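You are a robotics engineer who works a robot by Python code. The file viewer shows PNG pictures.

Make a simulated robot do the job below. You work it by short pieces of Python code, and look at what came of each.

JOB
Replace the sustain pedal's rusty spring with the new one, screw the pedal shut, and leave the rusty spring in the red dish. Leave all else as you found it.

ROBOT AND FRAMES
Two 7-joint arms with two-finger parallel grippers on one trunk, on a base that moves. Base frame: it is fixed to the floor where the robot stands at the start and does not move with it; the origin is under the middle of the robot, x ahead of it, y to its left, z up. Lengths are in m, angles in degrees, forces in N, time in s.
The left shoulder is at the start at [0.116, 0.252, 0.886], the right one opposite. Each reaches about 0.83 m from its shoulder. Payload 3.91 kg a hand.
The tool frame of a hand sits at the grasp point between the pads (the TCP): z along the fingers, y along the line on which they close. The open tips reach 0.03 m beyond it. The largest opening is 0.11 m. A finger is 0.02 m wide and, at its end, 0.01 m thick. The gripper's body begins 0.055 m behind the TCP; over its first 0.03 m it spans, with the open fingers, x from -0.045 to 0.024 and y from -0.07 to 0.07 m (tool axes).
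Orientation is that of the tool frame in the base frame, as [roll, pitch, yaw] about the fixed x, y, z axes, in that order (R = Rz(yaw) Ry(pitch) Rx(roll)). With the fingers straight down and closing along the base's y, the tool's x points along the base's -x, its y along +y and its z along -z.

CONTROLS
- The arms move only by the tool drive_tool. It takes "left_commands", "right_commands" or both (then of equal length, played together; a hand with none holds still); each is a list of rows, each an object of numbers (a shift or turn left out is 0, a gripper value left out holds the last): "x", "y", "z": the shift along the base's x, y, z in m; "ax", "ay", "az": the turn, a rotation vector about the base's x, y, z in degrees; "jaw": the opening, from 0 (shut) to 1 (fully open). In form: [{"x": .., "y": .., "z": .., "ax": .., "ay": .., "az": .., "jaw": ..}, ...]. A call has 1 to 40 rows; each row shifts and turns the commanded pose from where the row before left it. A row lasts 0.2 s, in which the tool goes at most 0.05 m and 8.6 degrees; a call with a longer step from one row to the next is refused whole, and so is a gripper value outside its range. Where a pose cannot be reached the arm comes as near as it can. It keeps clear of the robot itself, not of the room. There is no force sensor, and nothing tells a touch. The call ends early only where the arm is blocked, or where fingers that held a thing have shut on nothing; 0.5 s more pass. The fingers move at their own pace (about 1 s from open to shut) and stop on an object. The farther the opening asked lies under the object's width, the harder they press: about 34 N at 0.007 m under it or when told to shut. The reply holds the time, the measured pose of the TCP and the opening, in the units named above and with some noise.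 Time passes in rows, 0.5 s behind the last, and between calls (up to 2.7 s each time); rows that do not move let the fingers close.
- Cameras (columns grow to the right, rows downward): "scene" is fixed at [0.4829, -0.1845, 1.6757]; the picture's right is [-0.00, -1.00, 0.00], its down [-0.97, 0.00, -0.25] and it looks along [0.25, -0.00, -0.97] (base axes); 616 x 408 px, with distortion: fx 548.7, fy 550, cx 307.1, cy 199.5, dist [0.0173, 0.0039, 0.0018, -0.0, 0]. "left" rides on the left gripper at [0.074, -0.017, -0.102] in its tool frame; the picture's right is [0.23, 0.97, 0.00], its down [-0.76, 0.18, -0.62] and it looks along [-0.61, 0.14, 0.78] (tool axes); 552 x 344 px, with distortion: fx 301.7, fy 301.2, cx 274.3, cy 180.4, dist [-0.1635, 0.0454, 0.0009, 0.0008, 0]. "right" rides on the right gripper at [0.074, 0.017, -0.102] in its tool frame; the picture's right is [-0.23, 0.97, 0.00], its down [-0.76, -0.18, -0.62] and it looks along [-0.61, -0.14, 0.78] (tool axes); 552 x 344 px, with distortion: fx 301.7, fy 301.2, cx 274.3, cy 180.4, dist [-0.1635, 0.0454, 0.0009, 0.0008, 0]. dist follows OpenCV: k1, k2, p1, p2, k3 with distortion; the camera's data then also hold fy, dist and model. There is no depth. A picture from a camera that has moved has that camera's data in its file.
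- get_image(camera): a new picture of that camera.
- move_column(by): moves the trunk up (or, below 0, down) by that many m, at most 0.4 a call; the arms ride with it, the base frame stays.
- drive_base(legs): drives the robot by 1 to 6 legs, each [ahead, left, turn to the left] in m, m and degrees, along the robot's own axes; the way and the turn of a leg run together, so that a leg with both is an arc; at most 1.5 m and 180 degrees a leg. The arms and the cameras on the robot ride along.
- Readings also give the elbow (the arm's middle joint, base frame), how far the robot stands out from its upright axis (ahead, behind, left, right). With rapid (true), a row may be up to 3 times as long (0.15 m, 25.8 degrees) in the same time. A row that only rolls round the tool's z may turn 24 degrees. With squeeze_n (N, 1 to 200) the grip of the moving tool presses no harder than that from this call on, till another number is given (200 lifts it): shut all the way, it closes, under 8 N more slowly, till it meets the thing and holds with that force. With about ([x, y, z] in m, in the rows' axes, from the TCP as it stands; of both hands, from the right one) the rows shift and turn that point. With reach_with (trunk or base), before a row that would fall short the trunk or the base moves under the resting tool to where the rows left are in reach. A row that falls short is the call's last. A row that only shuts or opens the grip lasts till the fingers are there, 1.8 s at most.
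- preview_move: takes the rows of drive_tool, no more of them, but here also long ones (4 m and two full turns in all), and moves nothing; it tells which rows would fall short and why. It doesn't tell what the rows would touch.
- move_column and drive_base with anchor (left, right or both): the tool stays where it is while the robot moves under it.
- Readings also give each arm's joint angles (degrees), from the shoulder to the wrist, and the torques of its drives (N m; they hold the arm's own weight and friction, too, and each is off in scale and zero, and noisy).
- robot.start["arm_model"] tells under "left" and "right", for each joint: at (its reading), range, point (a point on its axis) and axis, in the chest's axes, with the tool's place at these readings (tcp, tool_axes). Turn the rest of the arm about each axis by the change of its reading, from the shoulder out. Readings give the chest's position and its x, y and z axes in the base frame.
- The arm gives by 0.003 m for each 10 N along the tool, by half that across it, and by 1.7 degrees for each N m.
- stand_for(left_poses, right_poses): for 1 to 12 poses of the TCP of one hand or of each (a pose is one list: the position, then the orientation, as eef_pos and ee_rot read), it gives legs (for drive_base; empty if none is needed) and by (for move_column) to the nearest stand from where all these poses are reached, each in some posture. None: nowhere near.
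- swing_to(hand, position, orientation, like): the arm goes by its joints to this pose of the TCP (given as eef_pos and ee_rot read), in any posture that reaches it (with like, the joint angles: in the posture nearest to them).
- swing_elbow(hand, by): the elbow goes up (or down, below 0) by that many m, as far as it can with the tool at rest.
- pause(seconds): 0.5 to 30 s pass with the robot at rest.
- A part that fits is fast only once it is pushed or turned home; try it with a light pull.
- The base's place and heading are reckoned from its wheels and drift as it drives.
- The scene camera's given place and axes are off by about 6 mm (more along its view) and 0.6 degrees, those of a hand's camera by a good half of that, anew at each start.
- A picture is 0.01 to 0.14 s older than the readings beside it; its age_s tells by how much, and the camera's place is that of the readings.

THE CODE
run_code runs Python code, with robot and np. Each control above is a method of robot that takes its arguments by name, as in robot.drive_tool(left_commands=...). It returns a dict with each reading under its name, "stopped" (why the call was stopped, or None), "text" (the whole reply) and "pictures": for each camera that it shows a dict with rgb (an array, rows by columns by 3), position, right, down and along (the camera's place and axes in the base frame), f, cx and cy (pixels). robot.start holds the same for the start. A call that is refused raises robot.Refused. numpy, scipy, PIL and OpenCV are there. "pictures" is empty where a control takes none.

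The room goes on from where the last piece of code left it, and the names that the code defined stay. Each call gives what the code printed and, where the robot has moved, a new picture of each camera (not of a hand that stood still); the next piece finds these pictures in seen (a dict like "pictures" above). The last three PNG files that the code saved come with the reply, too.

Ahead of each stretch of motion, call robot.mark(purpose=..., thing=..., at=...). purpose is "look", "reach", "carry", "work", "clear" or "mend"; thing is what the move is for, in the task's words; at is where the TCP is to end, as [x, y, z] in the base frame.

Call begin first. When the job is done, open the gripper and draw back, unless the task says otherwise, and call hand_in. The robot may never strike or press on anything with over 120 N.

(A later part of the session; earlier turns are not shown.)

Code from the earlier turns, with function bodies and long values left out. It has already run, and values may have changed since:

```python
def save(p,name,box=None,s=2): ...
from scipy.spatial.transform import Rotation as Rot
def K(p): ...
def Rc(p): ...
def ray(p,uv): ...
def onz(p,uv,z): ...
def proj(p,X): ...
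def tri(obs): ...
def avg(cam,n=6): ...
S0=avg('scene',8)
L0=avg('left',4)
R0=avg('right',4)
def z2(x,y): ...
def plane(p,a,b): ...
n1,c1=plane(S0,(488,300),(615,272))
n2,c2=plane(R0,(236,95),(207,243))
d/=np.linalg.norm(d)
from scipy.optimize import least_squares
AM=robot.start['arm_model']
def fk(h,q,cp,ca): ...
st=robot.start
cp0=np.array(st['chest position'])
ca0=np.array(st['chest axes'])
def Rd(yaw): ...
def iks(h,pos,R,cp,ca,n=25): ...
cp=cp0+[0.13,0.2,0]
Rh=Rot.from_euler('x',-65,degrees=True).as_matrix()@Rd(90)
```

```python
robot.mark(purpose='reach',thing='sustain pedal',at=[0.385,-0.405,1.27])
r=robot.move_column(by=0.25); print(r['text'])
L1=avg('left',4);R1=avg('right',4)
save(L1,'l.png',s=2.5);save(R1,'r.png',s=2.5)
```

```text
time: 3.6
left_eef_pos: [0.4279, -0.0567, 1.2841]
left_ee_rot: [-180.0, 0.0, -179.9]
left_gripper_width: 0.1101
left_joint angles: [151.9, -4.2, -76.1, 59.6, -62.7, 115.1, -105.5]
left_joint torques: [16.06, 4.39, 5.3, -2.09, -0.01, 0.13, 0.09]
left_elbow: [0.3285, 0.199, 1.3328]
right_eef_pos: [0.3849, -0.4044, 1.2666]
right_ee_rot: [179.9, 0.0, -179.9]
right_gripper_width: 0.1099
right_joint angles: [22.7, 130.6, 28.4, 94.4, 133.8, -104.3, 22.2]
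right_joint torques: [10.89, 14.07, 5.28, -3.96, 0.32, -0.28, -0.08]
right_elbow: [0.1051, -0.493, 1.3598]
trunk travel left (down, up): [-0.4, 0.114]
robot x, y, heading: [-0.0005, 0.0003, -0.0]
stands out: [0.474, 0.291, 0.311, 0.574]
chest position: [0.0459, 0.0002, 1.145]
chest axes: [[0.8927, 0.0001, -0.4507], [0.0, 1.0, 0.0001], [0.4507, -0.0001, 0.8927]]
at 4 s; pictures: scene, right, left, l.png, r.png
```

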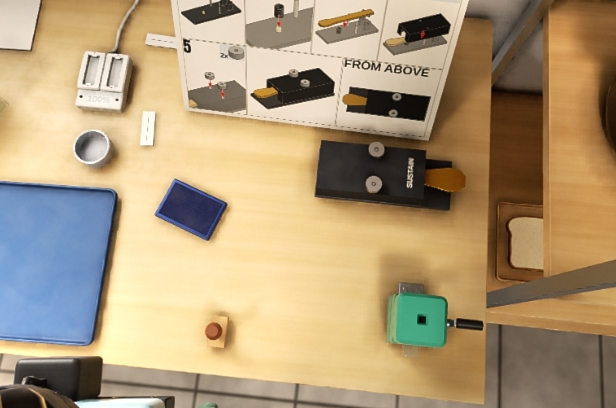

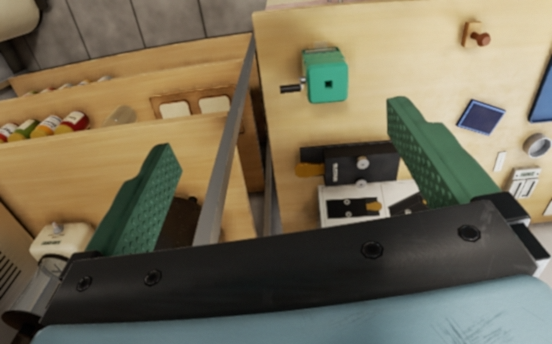

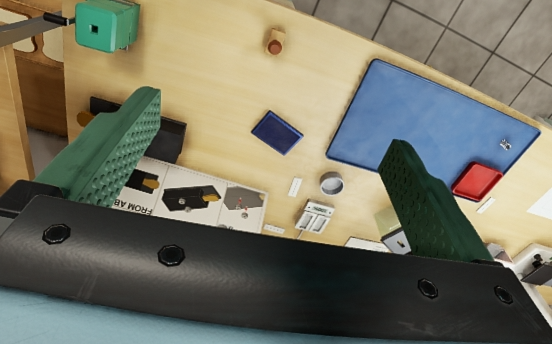

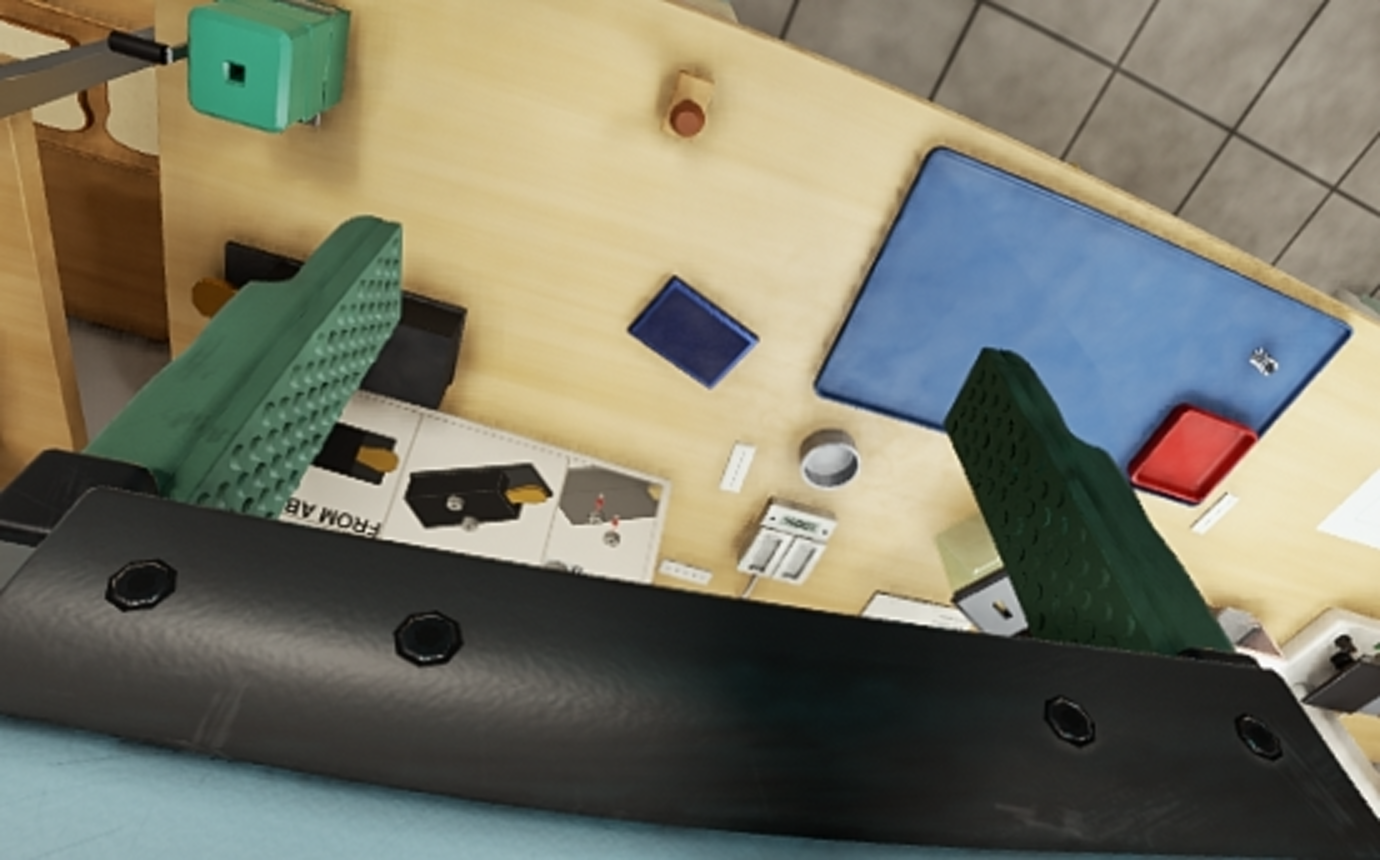

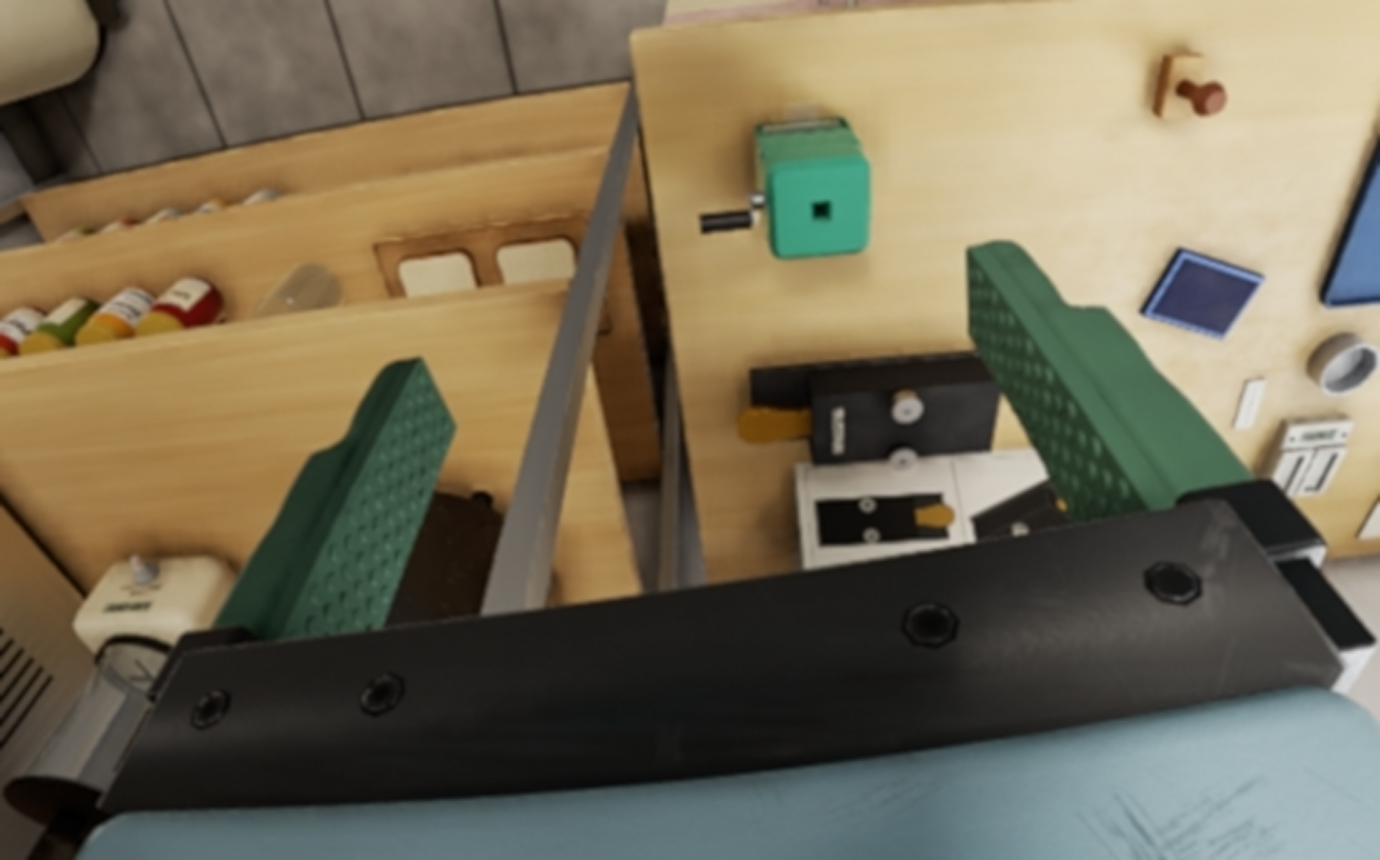

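```python
def d(x,y,s=2.5): return ((x+.5)/s-.5,(y+.5)/s-.5)
for n,uv,z in [('spring',d(1263,360),.78),('mat nl',d(1352,328),.77),('mat nr',d(932,146),.77),('mat fr',d(814,390),.77),('dish',d(1180,405),.785),('dish',d(1258,433),.785),('dish',d(1200,504),.785),('dish',d(1130,478),.785)]:
    print(n,onz(L1,uv,z))
print('nut near',tri([(S0,(300+590/8-.44,120+510/8-.44)),(R1,d(908,409))]))
print('pad',tri([(S0,d(520,600)),(R1,d(1182,248)),(L1,d(674,276)),(L0,d(669,457))]))
print('stamp',tri([(S0,d(533,826)),(R1,d(1214,101)),(L1,d(687,122)),(L0,d(685,268))]))
print('sharp',tri([(S0,d(1055,798)),(R1,d(822,210)),(L1,d(234,72)),(R0,d(909,437))]))
cp1=np.array(r['chest position']);ca1=np.array(r['chest axes'])
cp=cp1+[0.19,0.2,0]
for n,h,p,R in [('pick','right',[.754,-.325,.805],Rd(84)),('pickup','right',[.754,-.325,.9],Rd(84)),('nut','right',[.6,.30,.86],Rd(180)),('nutup','right',[.6,.30,.92],Rd(180)),('cov','right',[.6,-.1,.8],Rd(84)),('hold','left',[.6,.39,.8],Rh),('peg','left',[.6,.24,.81],Rd(84)),('dish','left',[.72,.6,.85],Rd(84))]:
    o=iks(h,np.array(p),R,cp,ca1,12);print(n,len(o));[print('  ',a) for a in o[:3]]
print(robot.stand_for(right_poses=[[.754,-.325,.805,180,0,84],[.754,-.325,.9,180,0,84],[.6,.3,.92,180,0,180],[.6,.3,.8,180,0,84]],left_poses=[[.72,.6,.83,180,0,84],[.6,.24,.81,180,0,84],[.6,.39,.8]+list(Rot.from_matrix(Rh).as_euler('xyz',degrees=True))]))
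save(L1,'l.png',(430,110,552,220),s=8)
```

```text
spring [0.5713 0.5817 0.78  ]
mat nl [0.5146 0.667  0.77  ]
mat nr [0.475  0.1597 0.77  ]
mat fr [0.7277 0.1424 0.77  ]
dish [0.6419 0.5191 0.785 ]
dish [0.6505 0.637  0.785 ]
dish [0.758  0.6365 0.785 ]
dish [0.7433 0.5226 0.785 ]
nut near (array([ 0.7231, -0.2876,  0.8392]), [0.0038, 0.0038])
pad (array([ 0.6443, -0.0178,  0.7753]), [0.0043, 0.0026, 0.0057, 0.0019])
stamp (array([ 0.4974, -0.0412,  0.8273]), [0.0043, 0.0038, 0.0051, 0.0017])
sharp (array([ 0.5078, -0.3431,  0.8842]), [0.0068, 0.0027, 0.0055, 0.0021])
pick 9
   (np.float64(37.740706873427584), array([ 96.,  56., -81.,  59.,  84., -77.,  99.]), array([ 0.4539, -0.3099,  1.0657]))
   (np.float64(35.72683728890705), array([ 93.,  55., -75.,  59., -99.,  79., -81.]), array([ 0.452 , -0.3088,  1.0569]))
   (np.float64(32.84922277064493), array([ 88.,  54., -66.,  59.,  76., -82.,  98.]), array([ 0.4498, -0.3063,  1.0442]))
pickup 7
   (np.float64(31.198584590043495), array([113.,  60., -93.,  65., -89.,  84., -79.]), array([ 0.447 , -0.324 ,  1.1227]))
   (np.float64(24.228124793292537), array([101.,  59., -71.,  65.,  81., -91., 101.]), array([ 0.4453, -0.3218,  1.0908]))
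   (np.float64(16.356673150604735), array([  89.,   55.,  -49.,   65., -112.,   99.,  -81.]), array([ 0.4476, -0.3115,  1.0548]))
nut 7
   (np.float64(20.290555021170842), array([108.,  -3., -96.,  88., -99.,  85., -88.]), array([ 0.5805, -0.0063,  1.0828]))
   (np.float64(19.661140699561514), array([ 98.,  -3., -85.,  88.,  71., -95.,  89.]), array([ 0.5678, -0.0064,  1.0312]))
   (np.float64(19.239045520014542), array([  97.,   -3.,  -84.,   88., -110.,   96.,  -91.]), array([ 0.5671, -0.0062,  1.0292]))
nutup 6
   (np.float64(10.431559891662626), array([ 145.,  -13., -124.,   90.,  125.,  -55.,   83.]), array([0.5424, 0.0448, 1.2738]))
   (np.float64(5.6732918113332715), array([  94.,   -5.,  -71.,   90.,   66., -109.,   88.]), array([0.5613, 0.0074, 1.0197]))
   (np.float64(5.290740172348933), array([  94.,   -5.,  -71.,   90.,   66., -110.,   88.]), array([0.5605, 0.008 , 1.0179]))
cov 5
   (np.float64(25.376796026853683), array([ 79.,  62., -72., 119.,  67., -84., 151.]), array([ 0.4017, -0.3328,  1.0321]))
   (np.float64(25.37619309166236), array([ 71.,  61., -62., 119.,  65., -88., 149.]), array([ 0.3937, -0.3286,  1.0118]))
   (np.float64(1.328515560172562), array([  42.,   38.,  -20.,  119.,   46., -114.,  131.]), array([ 0.3515, -0.2507,  0.8859]))
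hold 6
   (np.float64(40.60541298493902), array([ 52.,  58., -52., 103., -55.,  50.,  93.]), array([0.3518, 0.7236, 0.9676]))
   (np.float64(35.25898285454994), array([ 57.,  60., -59., 103., 129., -48., -89.]), array([0.3604, 0.7285, 0.9813]))
   (np.float64(8.215329049417235), array([  31.,    8.,   12.,  103.,   76., -107.,  -77.]), array([0.305 , 0.5047, 0.81  ]))
peg 5
   (np.float64(30.625621133907387), array([ 100.,   21.,  -95.,  107., -109.,   84.,  172.]), array([0.5604, 0.5435, 1.0396]))
   (np.float64(3.7608247127125765), array([  70.,   15.,  -62.,  107.,   48., -111.,  -24.]), array([0.4897, 0.513 , 0.9073]))
   (np.float64(2.054892608774736), array([  68.,   14.,  -59.,  107.,   46., -113.,  -25.]), array([0.4832, 0.5074, 0.8994]))
dish 6
   (np.float64(36.4247505071808), array([108.,  60., -93.,  89.,  85., -79., -66.]), array([0.4447, 0.7244, 1.1031]))
   (np.float64(24.111930934270063), array([  86.,   57.,  -62.,   89., -106.,   91.,  112.]), array([0.4346, 0.7175, 1.0436]))
   (np.float64(20.01949610895535), array([ 80.,  55., -53.,  89.,  70., -95., -70.]), array([0.4325, 0.7112, 1.0237]))
{'stopped': None, 'text': 'legs: [[0.225, 0.225, 0.0], [0.0, 0.0, 15.0]]\nby: -0.1', 'legs': [[0.225, 0.225, 0.0], [0.0, 0.0, 15.0]], 'by': -0.1, 'pictures': {}}
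at 4 s; pictures: scene, l.png
```

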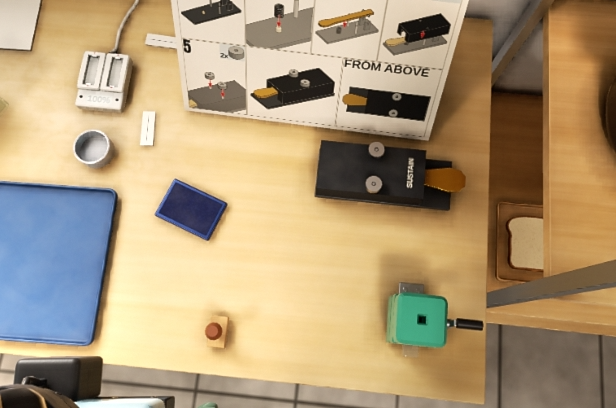

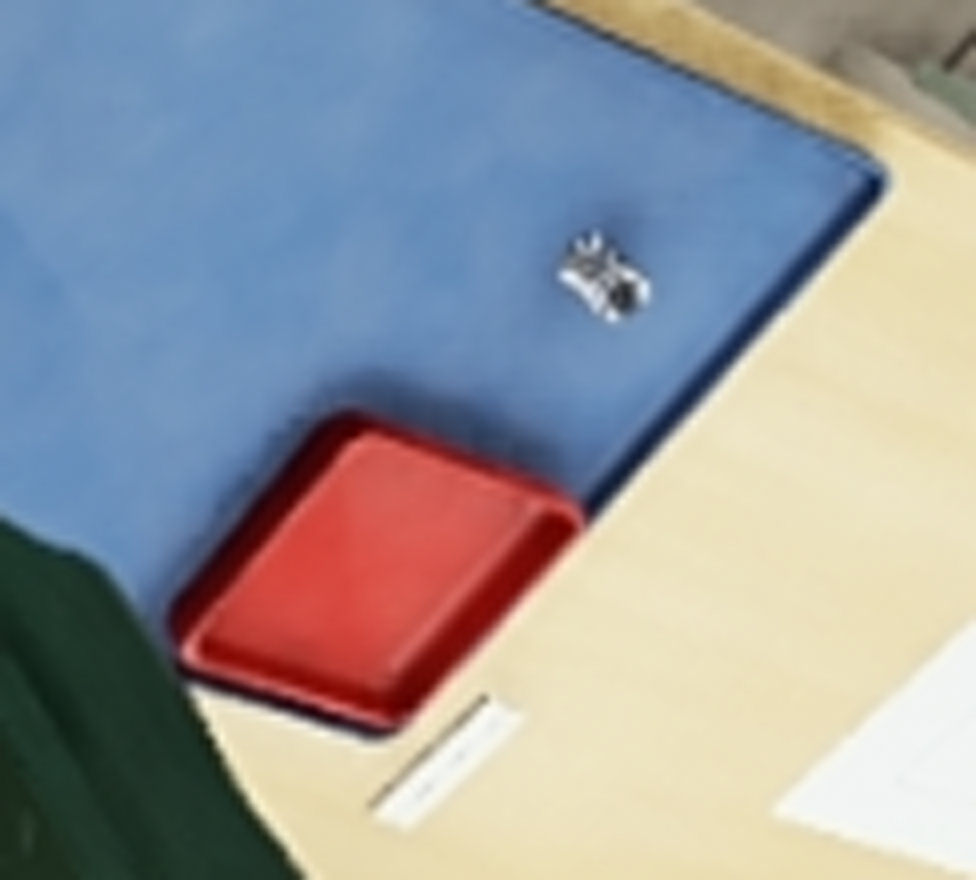

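```python
robot.mark(purpose='reach',thing='sustain pedal',at=[0.585,-0.175,1.267])
r=robot.drive_base(legs=[[0.2,0.23,0]]); print(r['text'])
L2=avg('left',4);R2=avg('right',4)
save(L2,'l.png',s=2.5);save(R2,'r.png',s=2.5)
```

```text
time: 6.7
left_eef_pos: [0.634, 0.1755, 1.2848]
left_ee_rot: [-179.9, 0.0, 179.9]
left_gripper_width: 0.1101
left_joint angles: [152.0, -4.2, -76.1, 59.5, -62.7, 115.2, -105.6]
left_joint torques: [15.32, 5.23, 5.34, -1.37, 0.0, 0.01, 0.13]
left_elbow: [0.5357, 0.4287, 1.3339]
right_eef_pos: [0.5907, -0.1747, 1.2679]
right_ee_rot: [180.0, 0.0, 179.8]
right_gripper_width: 0.1099
right_joint angles: [22.7, 130.6, 28.4, 94.3, 133.8, -104.3, 22.2]
right_joint torques: [10.33, 13.71, 4.69, -3.84, 0.18, -0.25, -0.13]
right_elbow: [0.3086, -0.2631, 1.3585]
trunk travel left (down, up): [-0.4, 0.114]
robot x, y, heading: [0.2056, 0.2292, -0.2]
stands out: [0.474, 0.291, 0.311, 0.574]
chest position: [0.2523, 0.2314, 1.1458]
chest axes: [[0.8925, -0.0026, -0.451], [0.0028, 1.0, -0.0002], [0.451, -0.0011, 0.8925]]
at 7 s; pictures: scene, right, left, l.png, r.png
```

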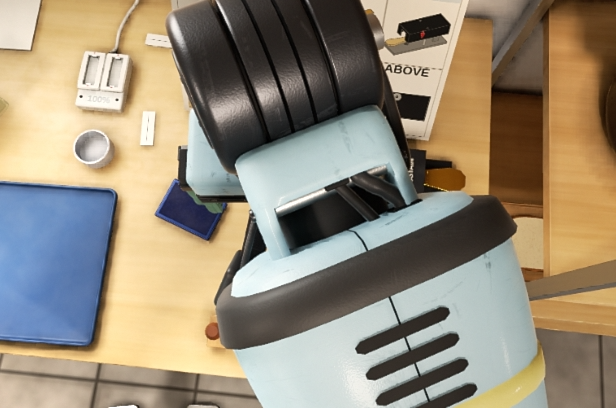

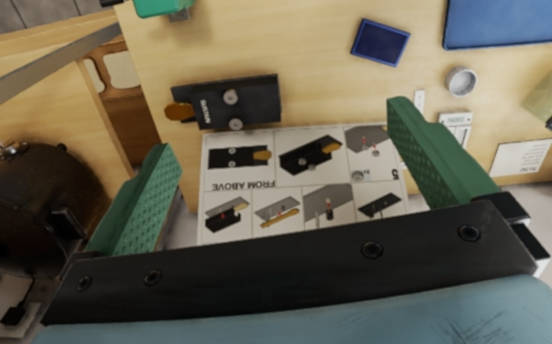

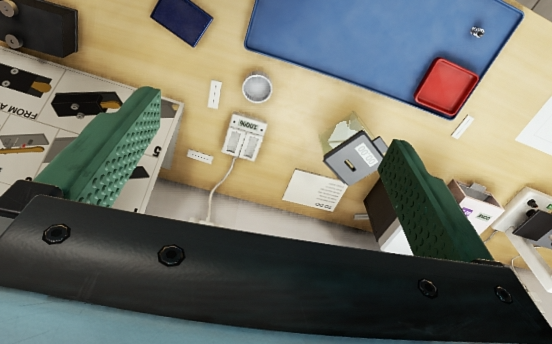

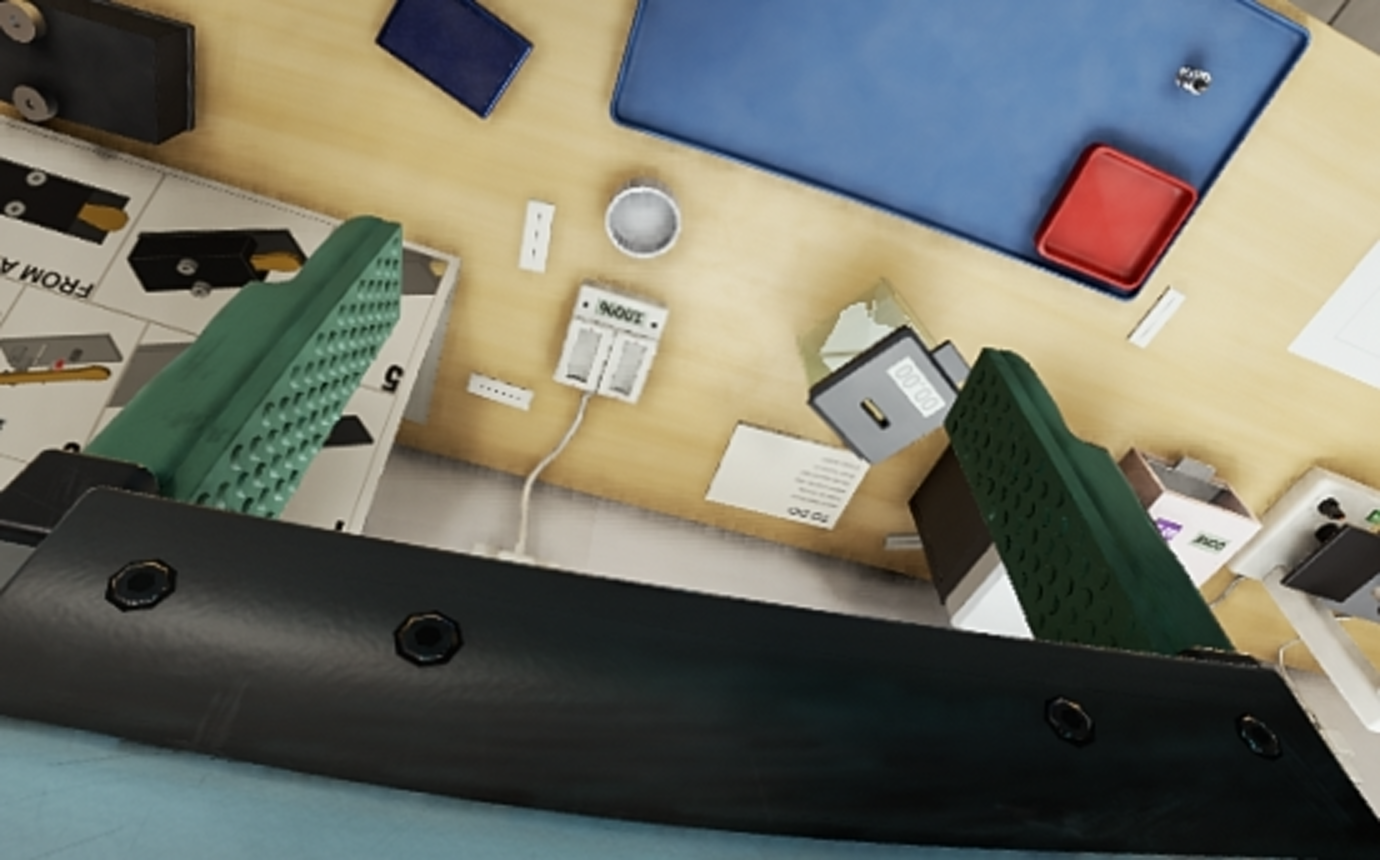

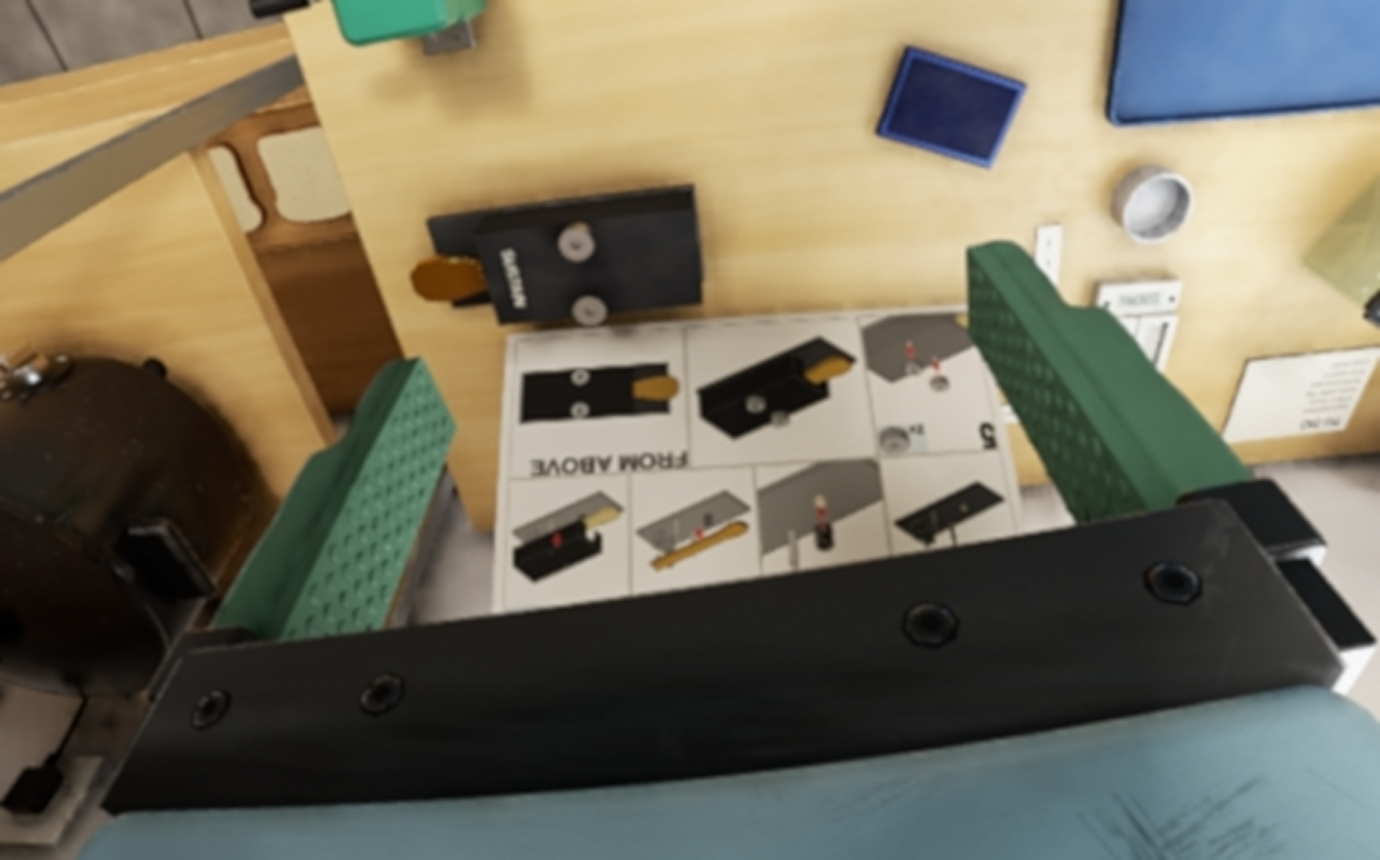

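```python
from scipy.spatial.transform import Slerp
CAMT={'left':np.array([0.074,-0.017,-0.102]),'right':np.array([0.074,0.017,-0.102])}
last=r
def meas(h,rr=None):
    rr=rr or last
    return np.array(rr[h+'_eef_pos']),Rot.from_euler('xyz',rr[h+'_ee_rot'],degrees=True).as_matrix()
g=robot.get_image(camera='right');print(g.keys())
print(np.array([robot.get_image(camera='right')['pictures']['right']['position'] for i in range(5)]))
print('near',tri([(R2,d(577,245)),(L2,d(16,22))]),'far',tri([(R2,d(589,311)),(L2,d(31,105))]))
print('near',tri([(R2,d(577,245)),(R1,d(908,409))]))
print('cov fl',tri([(R2,d(701,305)),(L2,d(157,143))]),'base nl',tri([(R2,d(693,185)),(L2,d(194,24))]))
print('pad',tri([(R2,d(990,167)),(L2,d(487,117))]))
print('spring',tri([(L1,d(1263,360)),(L2,d(1193,80))]))
for h,p in [('left',L2),('right',R2)]:
    t,R=meas(h);print(R.T@(p['position']-t));print(R.T@Rc(p))
im=R2['rgb'][::-1,::-1]; save(im,'r.png',(130,90,370,230),s=6)
```

```text
dict_keys(['stopped', 'text', 'taken', 'pictures'])
[[ 0.5163 -0.1558  1.3695]
 [ 0.5163 -0.1558  1.3695]
 [ 0.5163 -0.1558  1.3695]
 [ 0.5163 -0.1558  1.3695]
 [ 0.5163 -0.1558  1.3695]]
near (array([ 0.7086, -0.2814,  0.8562]), [0.0008, 0.0008]) far (array([ 0.7654, -0.2905,  0.8523]), [0.0003, 0.0003])
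near (array([ 0.7147, -0.2852,  0.8451]), [0.0012, 0.0012])
cov fl (array([ 0.7874, -0.2069,  0.8348]), [0.0017, 0.0017]) base nl (array([ 0.7066, -0.1943,  0.7866]), [0.0022, 0.0022])
pad (array([0.7409, 0.0395, 0.7837]), [0.0033, 0.0033])
spring (array([0.5674, 0.5707, 0.7905]), [0.0003, 0.0003])
[ 0.0735 -0.0174 -0.1038]
[[ 0.2293 -0.7618 -0.6059]
 [ 0.9734  0.1773  0.1454]
 [-0.0033 -0.6231  0.7821]]
[ 0.0745  0.0186 -0.1016]
[[-0.2267 -0.7616 -0.6071]
 [ 0.974  -0.1788 -0.1394]
 [-0.0024 -0.6229  0.7823]]
at 7 s; pictures: r.png
```

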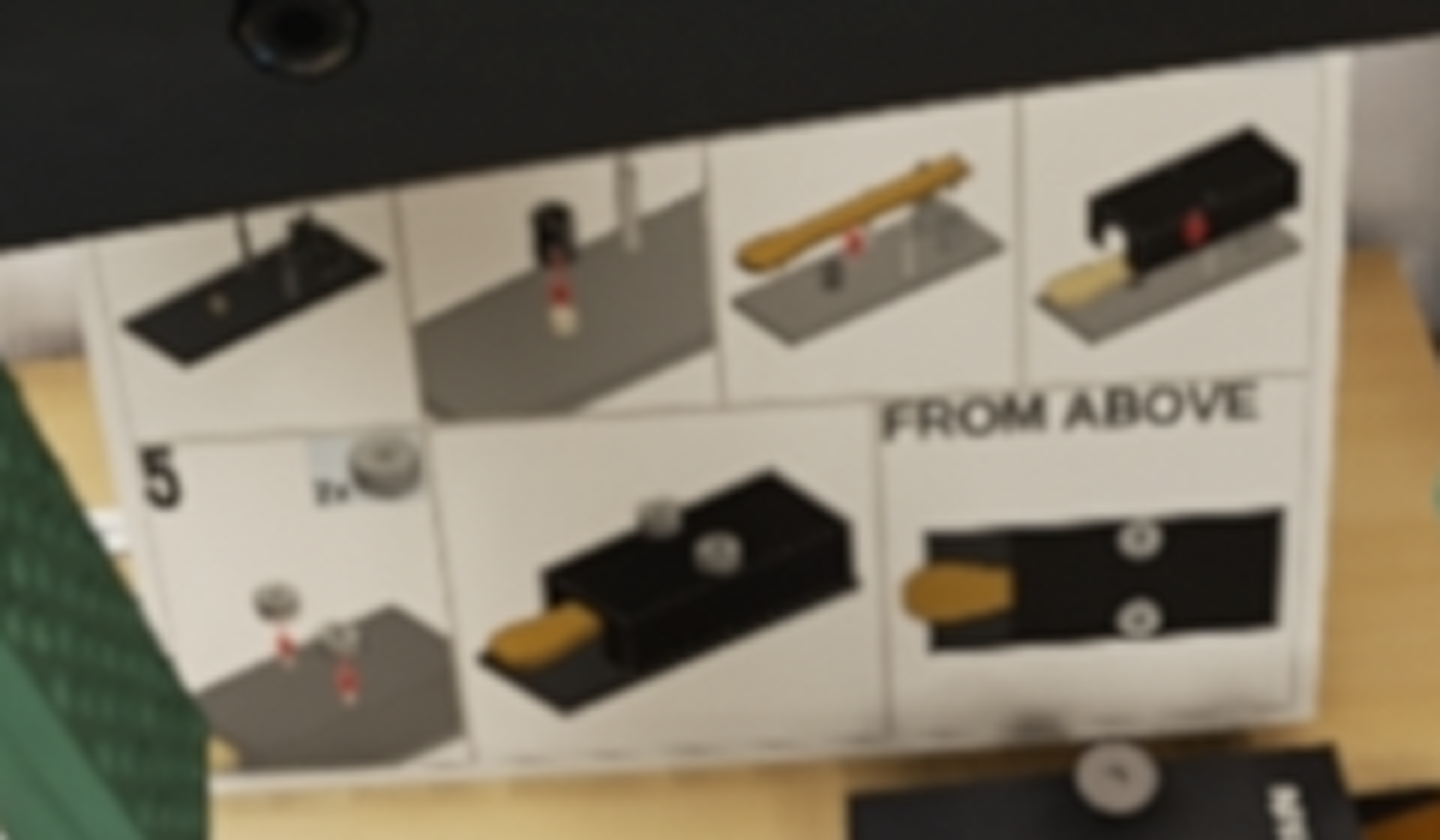

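```python
cmd={h:list(meas(h)) for h in ['left','right']}
jawc={'left':1.0,'right':1.0}
LOG=[]
def dense(h,wps,v,w,blend):
    ps=[cmd[h][0]]+[np.array(a[0],float) for a in wps]
    Rs=[cmd[h][1]]
    for a in wps: Rs.append(Rs[-1] if len(a)<2 or a[1] is None else a[1])
    n=len(ps)-1
    sl=Slerp(np.arange(n+1),Rot.from_matrix(np.array(Rs)))
    u=np.linspace(0,n,200*n+1)
    X=np.array([np.interp(u,np.arange(n+1),[p[k] for p in ps]) for k in range(3)]).T
    for i in range(1,n):
        la=np.linalg.norm(ps[i]-ps[i-1]);lb=np.linalg.norm(ps[i+1]-ps[i])
        if min(la,lb)<1e-4 or blend<=0: continue
        fa=min(blend/la,.5);fb=min(blend/lb,.5)
        A=ps[i]+(ps[i-1]-ps[i])*fa;B=ps[i]+(ps[i+1]-ps[i])*fb
        m=(u>=i-fa)&(u<=i+fb);t=np.interp(u[m],[i-fa,i,i+fb],[0,.5,1])[:,None]
        X[m]=(1-t)**2*A+2*t*(1-t)*ps[i]+t*t*B
    Q=sl(u)
    vv=np.array([ (wps[min(int(x),n-1)][2] if len(wps[min(int(x),n-1)])>2 else v) for x in u[:-1]])
    c=np.maximum(np.linalg.norm(np.diff(X,axis=0),axis=1)/vv,np.degrees((Q[1:]*Q[:-1].inv()).magnitude())/w)+1e-9
    return u,X,sl,np.r_[0,np.cumsum(c)]
def mkrows(paths,v=0.04,w=7.5,blend=0.03,jaw=None,nmin=1):
    D={h:dense(h,wp,v,w,blend) for h,wp in paths.items()}
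    T=max(x[3][-1] for x in D.values())
    N=max(nmin,int(np.ceil(T+1.8)) if T>1.5 else int(np.ceil(T+0.3)))
    wt=np.ones(N)
    if N>=4: wt[0]=wt[-1]=.35;wt[1]=wt[-2]=.75
    s=np.r_[0,np.cumsum(wt)]/wt.sum()
    out={}
    for h,(u,X,sl,c) in D.items():
        uu=np.clip(np.interp(s*c[-1],c,u),0,u[-1]);Pp=np.array([np.interp(uu,u,X[:,k]) for k in range(3)]).T;Q=sl(uu)
        rows=[]
        for i in range(N):
            dp=Pp[i+1]-Pp[i];dr=(Q[i+1]*Q[i].inv()).as_rotvec(degrees=True)
            row=dict(zip(['x','y','z','ax','ay','az'],[float(a) for a in np.r_[dp,dr]]))
            if jaw and h in jaw: row['jaw']=float(np.clip(jaw[h]/0.11,0,1))
            rows.append(row)
        out[h]=rows
    return out
def show(h):
    p,R=meas(h)
    print(h,'pos',p,'err mm',((p-cmd[h][0])*1000).round(1),'rot',last[h+'_ee_rot'],'rerr',Rot.from_matrix(R@cmd[h][1].T).as_rotvec(degrees=True).round(2),'w',last[h+'_gripper_width'],'\n   q',last[h+'_joint angles'],'tq',last[h+'_joint torques'],'chest z',last['chest position'][2])
def run(rows,quiet=False,**kw):
    global last
    rr=robot.drive_tool(**{h+'_commands':x for h,x in rows.items()},**kw);last=rr
    for h,x in rows.items():
        for row in x:
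            cmd[h][0]=cmd[h][0]+[row.get(k,0) for k in 'xyz']
            cmd[h][1]=Rot.from_rotvec([row.get(k,0) for k in ['ax','ay','az']],degrees=True).as_matrix()@cmd[h][1]
    LOG.append(({h:(cmd[h][0].copy(),cmd[h][1].copy()) for h in cmd},{k:v for k,v in rr.items() if k!='pictures'}))
    if rr['stopped']: print('STOPPED',rr['stopped']);print(rr['text'])
    if not quiet:
        for h in rows: show(h)
    return rr
def go(left=None,right=None,jaw=None,v=0.04,w=7.5,blend=0.03,nmin=1,pre=False,**kw):
    paths={h:x for h,x in [('left',left),('right',right)] if x is not None}
    rows=mkrows(paths,v,w,blend,jaw,nmin)
    if pre:
        print(len(list(rows.values())[0]),'rows:',robot.preview_move(**{h+'_commands':x for h,x in rows.items()})['text']);return
    return run(rows,**kw)
def Rhold(tilt,yaw=90): return Rot.from_euler('z',yaw-90,degrees=True).as_matrix()@Rot.from_euler('x',-tilt,degrees=True).as_matrix()@Rd(90)
go(right=[([0.735,-0.32,0.96],Rd(263.7)),([0.74,-0.32,0.82],None)],pre=True)
go(left=[([0.6,0.48,0.95],Rhold(55))],pre=True)
go(left=[([0.6,0.48,0.95],Rhold(55))],right=[([0.735,-0.32,0.96],Rd(263.7))],pre=True)
print(robot.preview_move(right_commands=[dict(z=-0.04)]).keys())
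```

```text
17 rows: every row is in reach
16 rows: left hand would fall short: row 12, 13, 14, 15, 16 (row 12: joint 7 at its end (1 is at the shoulder); short by 0.03 m and 7.0 degrees; another posture of the arm reaches the last pose; with reach_with the robot looks for a place from which the rows are in reach)
16 rows: left hand would fall short: row 12, 13, 14, 15, 16 (row 12: joint 7 at its end (1 is at the shoulder); short by 0.03 m and 7.0 degrees; another posture of the arm reaches the last pose; with reach_with the robot looks for a place from which the rows are in reach)
dict_keys(['stopped', 'text', 'every row is in reach', 'pictures'])
at 7 s; pictures: scene
```

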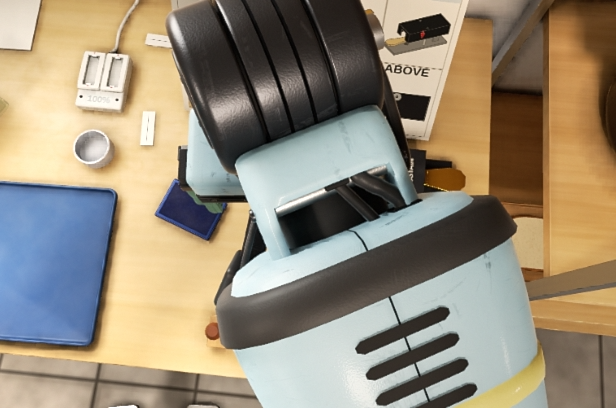

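```python
robot.mark(purpose='reach',thing='sustain pedal',at=[0.738,-0.32,0.83])
go(right=[([0.735,-0.32,0.93],Rd(263.7))])
print(last['text'])
R3=avg('right',4);save(R3,'r.png',s=2.5);pose3=meas('right')
```

```text
right pos [ 0.7347 -0.3192  0.9287] err mm [-0.3  0.8 -1.3] rot [179.8, 0.1, -96.3] rerr [0.12 0.19 0.  ] w 0.1099 
   q [-32.0, 121.9, 34.2, 71.4, 115.8, -69.7, -83.3] tq [19.85, 9.01, 5.24, -2.22, -0.01, -0.04, 0.06] chest z 1.1458
time: 9.6
left_eef_pos: [0.6338, 0.1755, 1.285]
left_ee_rot: [-179.9, 0.0, 179.9]
left_gripper_width: 0.1101
left_joint angles: [152.0, -4.2, -76.1, 59.5, -62.7, 115.2, -105.6]
left_joint torques: [14.98, 4.74, 4.85, -1.46, -0.05, -0.04, 0.03]
left_elbow: [0.5353, 0.4314, 1.3339]
right_eef_pos: [0.7347, -0.3192, 0.9287]
right_ee_rot: [179.8, 0.1, -96.3]
right_gripper_width: 0.1099
right_joint angles: [-32.0, 121.9, 34.2, 71.4, 115.8, -69.7, -83.3]
right_joint torques: [19.85, 9.01, 5.24, -2.22, -0.01, -0.04, 0.06]
right_elbow: [0.4452, -0.2968, 1.2142]
right joints allow a turn about the tool's z of: [270.0, -90.0]
trunk travel left (down, up): [-0.4, 0.114]
robot x, y, heading: [0.2057, 0.2293, -0.2]
stands out: [0.602, 0.291, 0.311, 0.648]
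chest position: [0.2521, 0.2313, 1.1458]
chest axes: [[0.8926, -0.0026, -0.4508], [0.0029, 1.0, 0.0], [0.4508, -0.0013, 0.8926]]
at 10 s; pictures: scene, right, r.png
```

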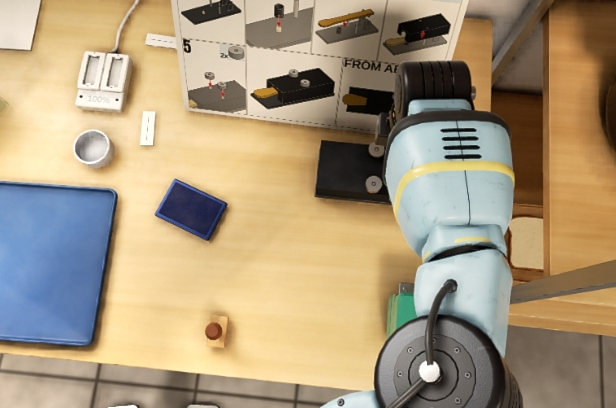

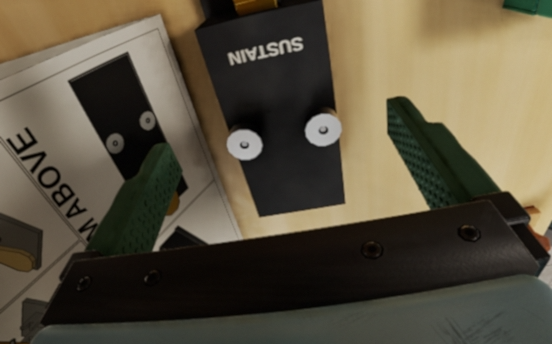

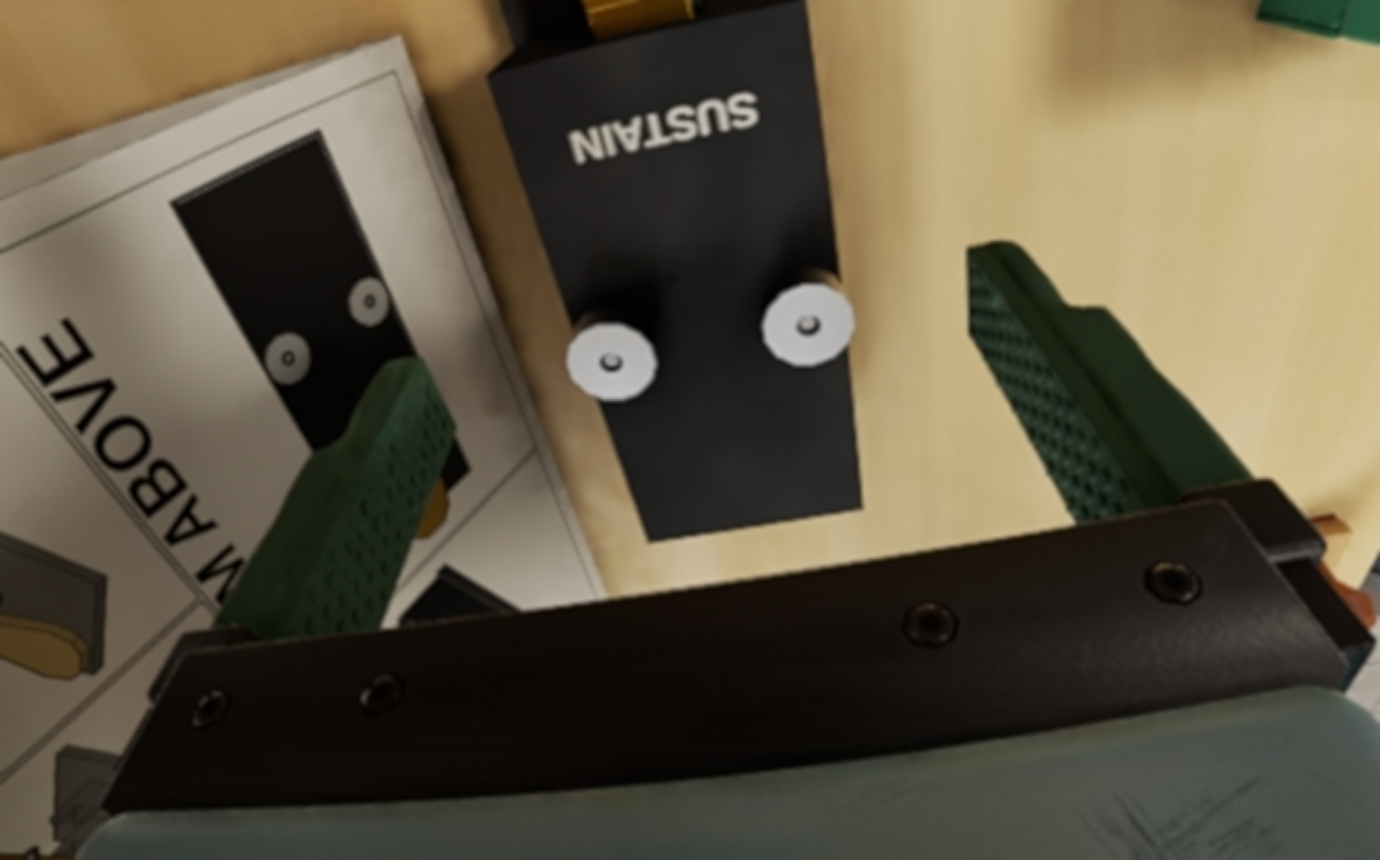

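```python
def camtool(h,p):
    sg=1 if h=='left' else -1
    M=np.array([[sg*0.2283,-0.7617,-0.6064],[0.9736,sg*0.1785,sg*0.1424],[0,-0.6229,0.7823]])
    q=dict(p);q['position']=CAMT[h].copy();q['right'],q['down'],q['along']=M.T;return q
CT={'right':camtool('right',R3),'left':camtool('left',L2)}
for uv in [d(968,249),d(969,331),d(417,359),d(456,428)]: print(onz(CT['right'],uv,0.03))
for uv in [d(401,224),d(401,318),d(984,349),d(945,424)]: print(onz(CT['left'],uv,0.03))
print('near',tri([(R2,d(577,245)),(R3,d(808,325))]),'far',tri([(R2,d(589,311)),(R3,d(611,362))]))
print('cov fl',tri([(R2,d(701,305)),(R3,d(648,542))]),'cov fr',tri([(R2,d(499,324)),(R3,d(488,75))]))
for z in [.846,.85,.854]:
    a,b=onz(R3,d(808,325),z),onz(R3,d(611,362),z);print(z,a,b,np.linalg.norm(a-b))
    a,b=onz(S0,(300+590/8-.44,120+510/8-.44),z),onz(S0,(300+613/8-.44,120+236/8-.44),z);print('  sc',a,b,np.linalg.norm(a-b))
for z in [.83,.835]:
    c=[onz(R3,u,z) for u in [d(648,542),d(862,508),d(805,1),d(488,75)]];print(np.array(c),[np.linalg.norm(c[i]-c[i-1]).round(4) for i in range(4)])
def gam(p,g=0.55): return (255*(p['rgb']/255.)**g).astype(np.uint8)
save(gam(R3),'r.png',(150,0,420,230),s=5)
```

```text
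[0.0075 0.0562 0.03  ]
[-0.0108  0.056   0.03  ]
[ 0.0086 -0.056   0.03  ]
[-0.0101 -0.0552  0.03  ]
[ 0.0125 -0.0572  0.03  ]
[-0.0079 -0.0568  0.03  ]
[0.0123 0.0607 0.03  ]
[-0.0076  0.0609  0.03  ]
near (array([ 0.7122, -0.2837,  0.8482]), [0.0004, 0.0004]) far (array([ 0.7669, -0.2913,  0.8489]), [0.0001, 0.0001])
cov fl (array([ 0.7892, -0.2073,  0.8343]), [0.0002, 0.0002]) cov fr (array([ 0.7688, -0.371 ,  0.8313]), [0.0003, 0.0003])
0.846 [ 0.7118 -0.2827  0.846 ] [ 0.7679 -0.2897  0.846 ] 0.056498663859752614
  sc [ 0.7235 -0.2898  0.846 ] [ 0.7803 -0.2964  0.846 ] 0.05726674753168741
0.85 [ 0.7118 -0.285   0.85  ] [ 0.7667 -0.2918  0.85  ] 0.05526909554942061
  sc [ 0.7223 -0.2893  0.85  ] [ 0.7789 -0.2959  0.85  ] 0.05699066341679439
0.854 [ 0.7118 -0.2873  0.854 ] [ 0.7654 -0.294   0.854 ] 0.05403952723908871
  sc [ 0.7211 -0.2888  0.854 ] [ 0.7775 -0.2954  0.854 ] 0.05671457930190138
[[ 0.7907 -0.2034  0.83  ]
 [ 0.7112 -0.1934  0.83  ]
 [ 0.69   -0.3606  0.83  ]
 [ 0.7695 -0.3708  0.83  ]] [np.float64(0.1687), np.float64(0.0801), np.float64(0.1685), np.float64(0.0801)]
[[ 0.7887 -0.2081  0.835 ]
 [ 0.7112 -0.1983  0.835 ]
 [ 0.6905 -0.3613  0.835 ]
 [ 0.768  -0.3712  0.835 ]] [np.float64(0.1645), np.float64(0.0781), np.float64(0.1643), np.float64(0.0781)]
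at 10 s; pictures: r.png
```

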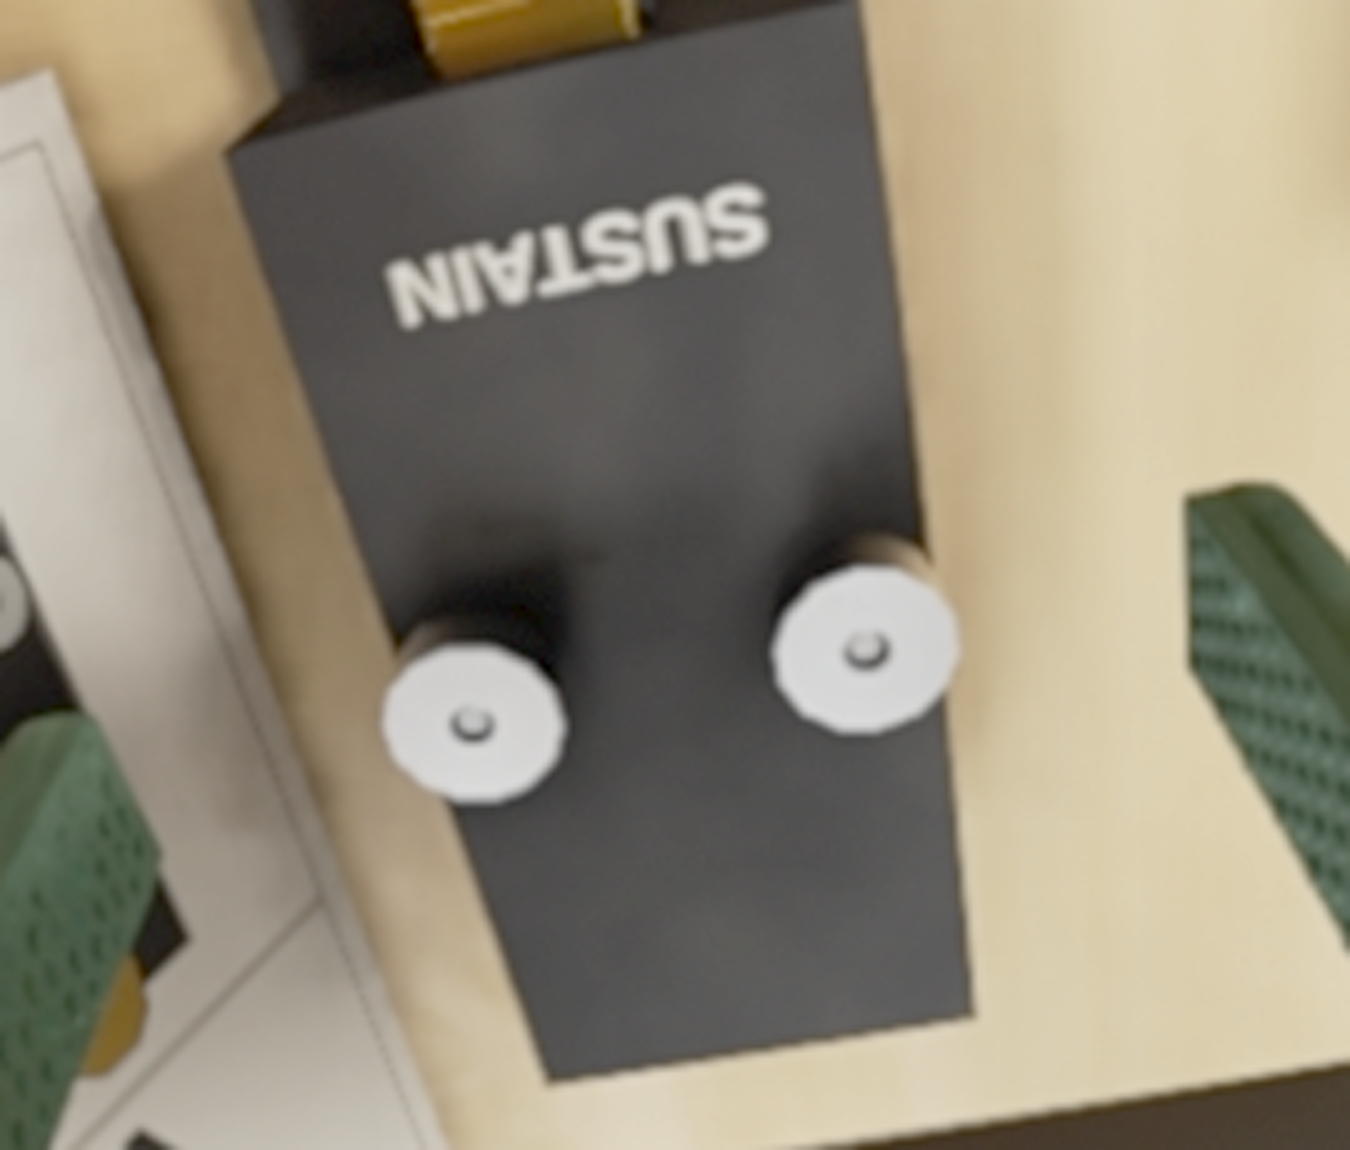

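```python
print(onz(R3,d(403,37),.776),onz(R3,d(603,595),.776))
robot.mark(purpose='reach',thing='sustain pedal',at=[0.736,-0.318,0.826])
go(right=[([0.7362,-0.319,0.827],Rd(262.8))],v=0.03)
R4=avg('right',3);save(gam(R4),'r.png',s=2.5)
```

```text
[ 0.8054 -0.3866  0.776 ] [ 0.8482 -0.1247  0.776 ]
right pos [ 0.7341 -0.3183  0.8273] err mm [-2.1  0.7  0.3] rot [179.8, 0.0, -96.9] rerr [0.02 0.2  0.3 ] w 0.1099 
   q [-47.3, 124.4, 35.9, 66.9, 118.0, -58.0, -84.7] tq [20.74, 4.16, 4.43, -2.11, 0.08, -0.05, -0.01] chest z 1.1458
at 11 s; pictures: scene, right, r.png
```

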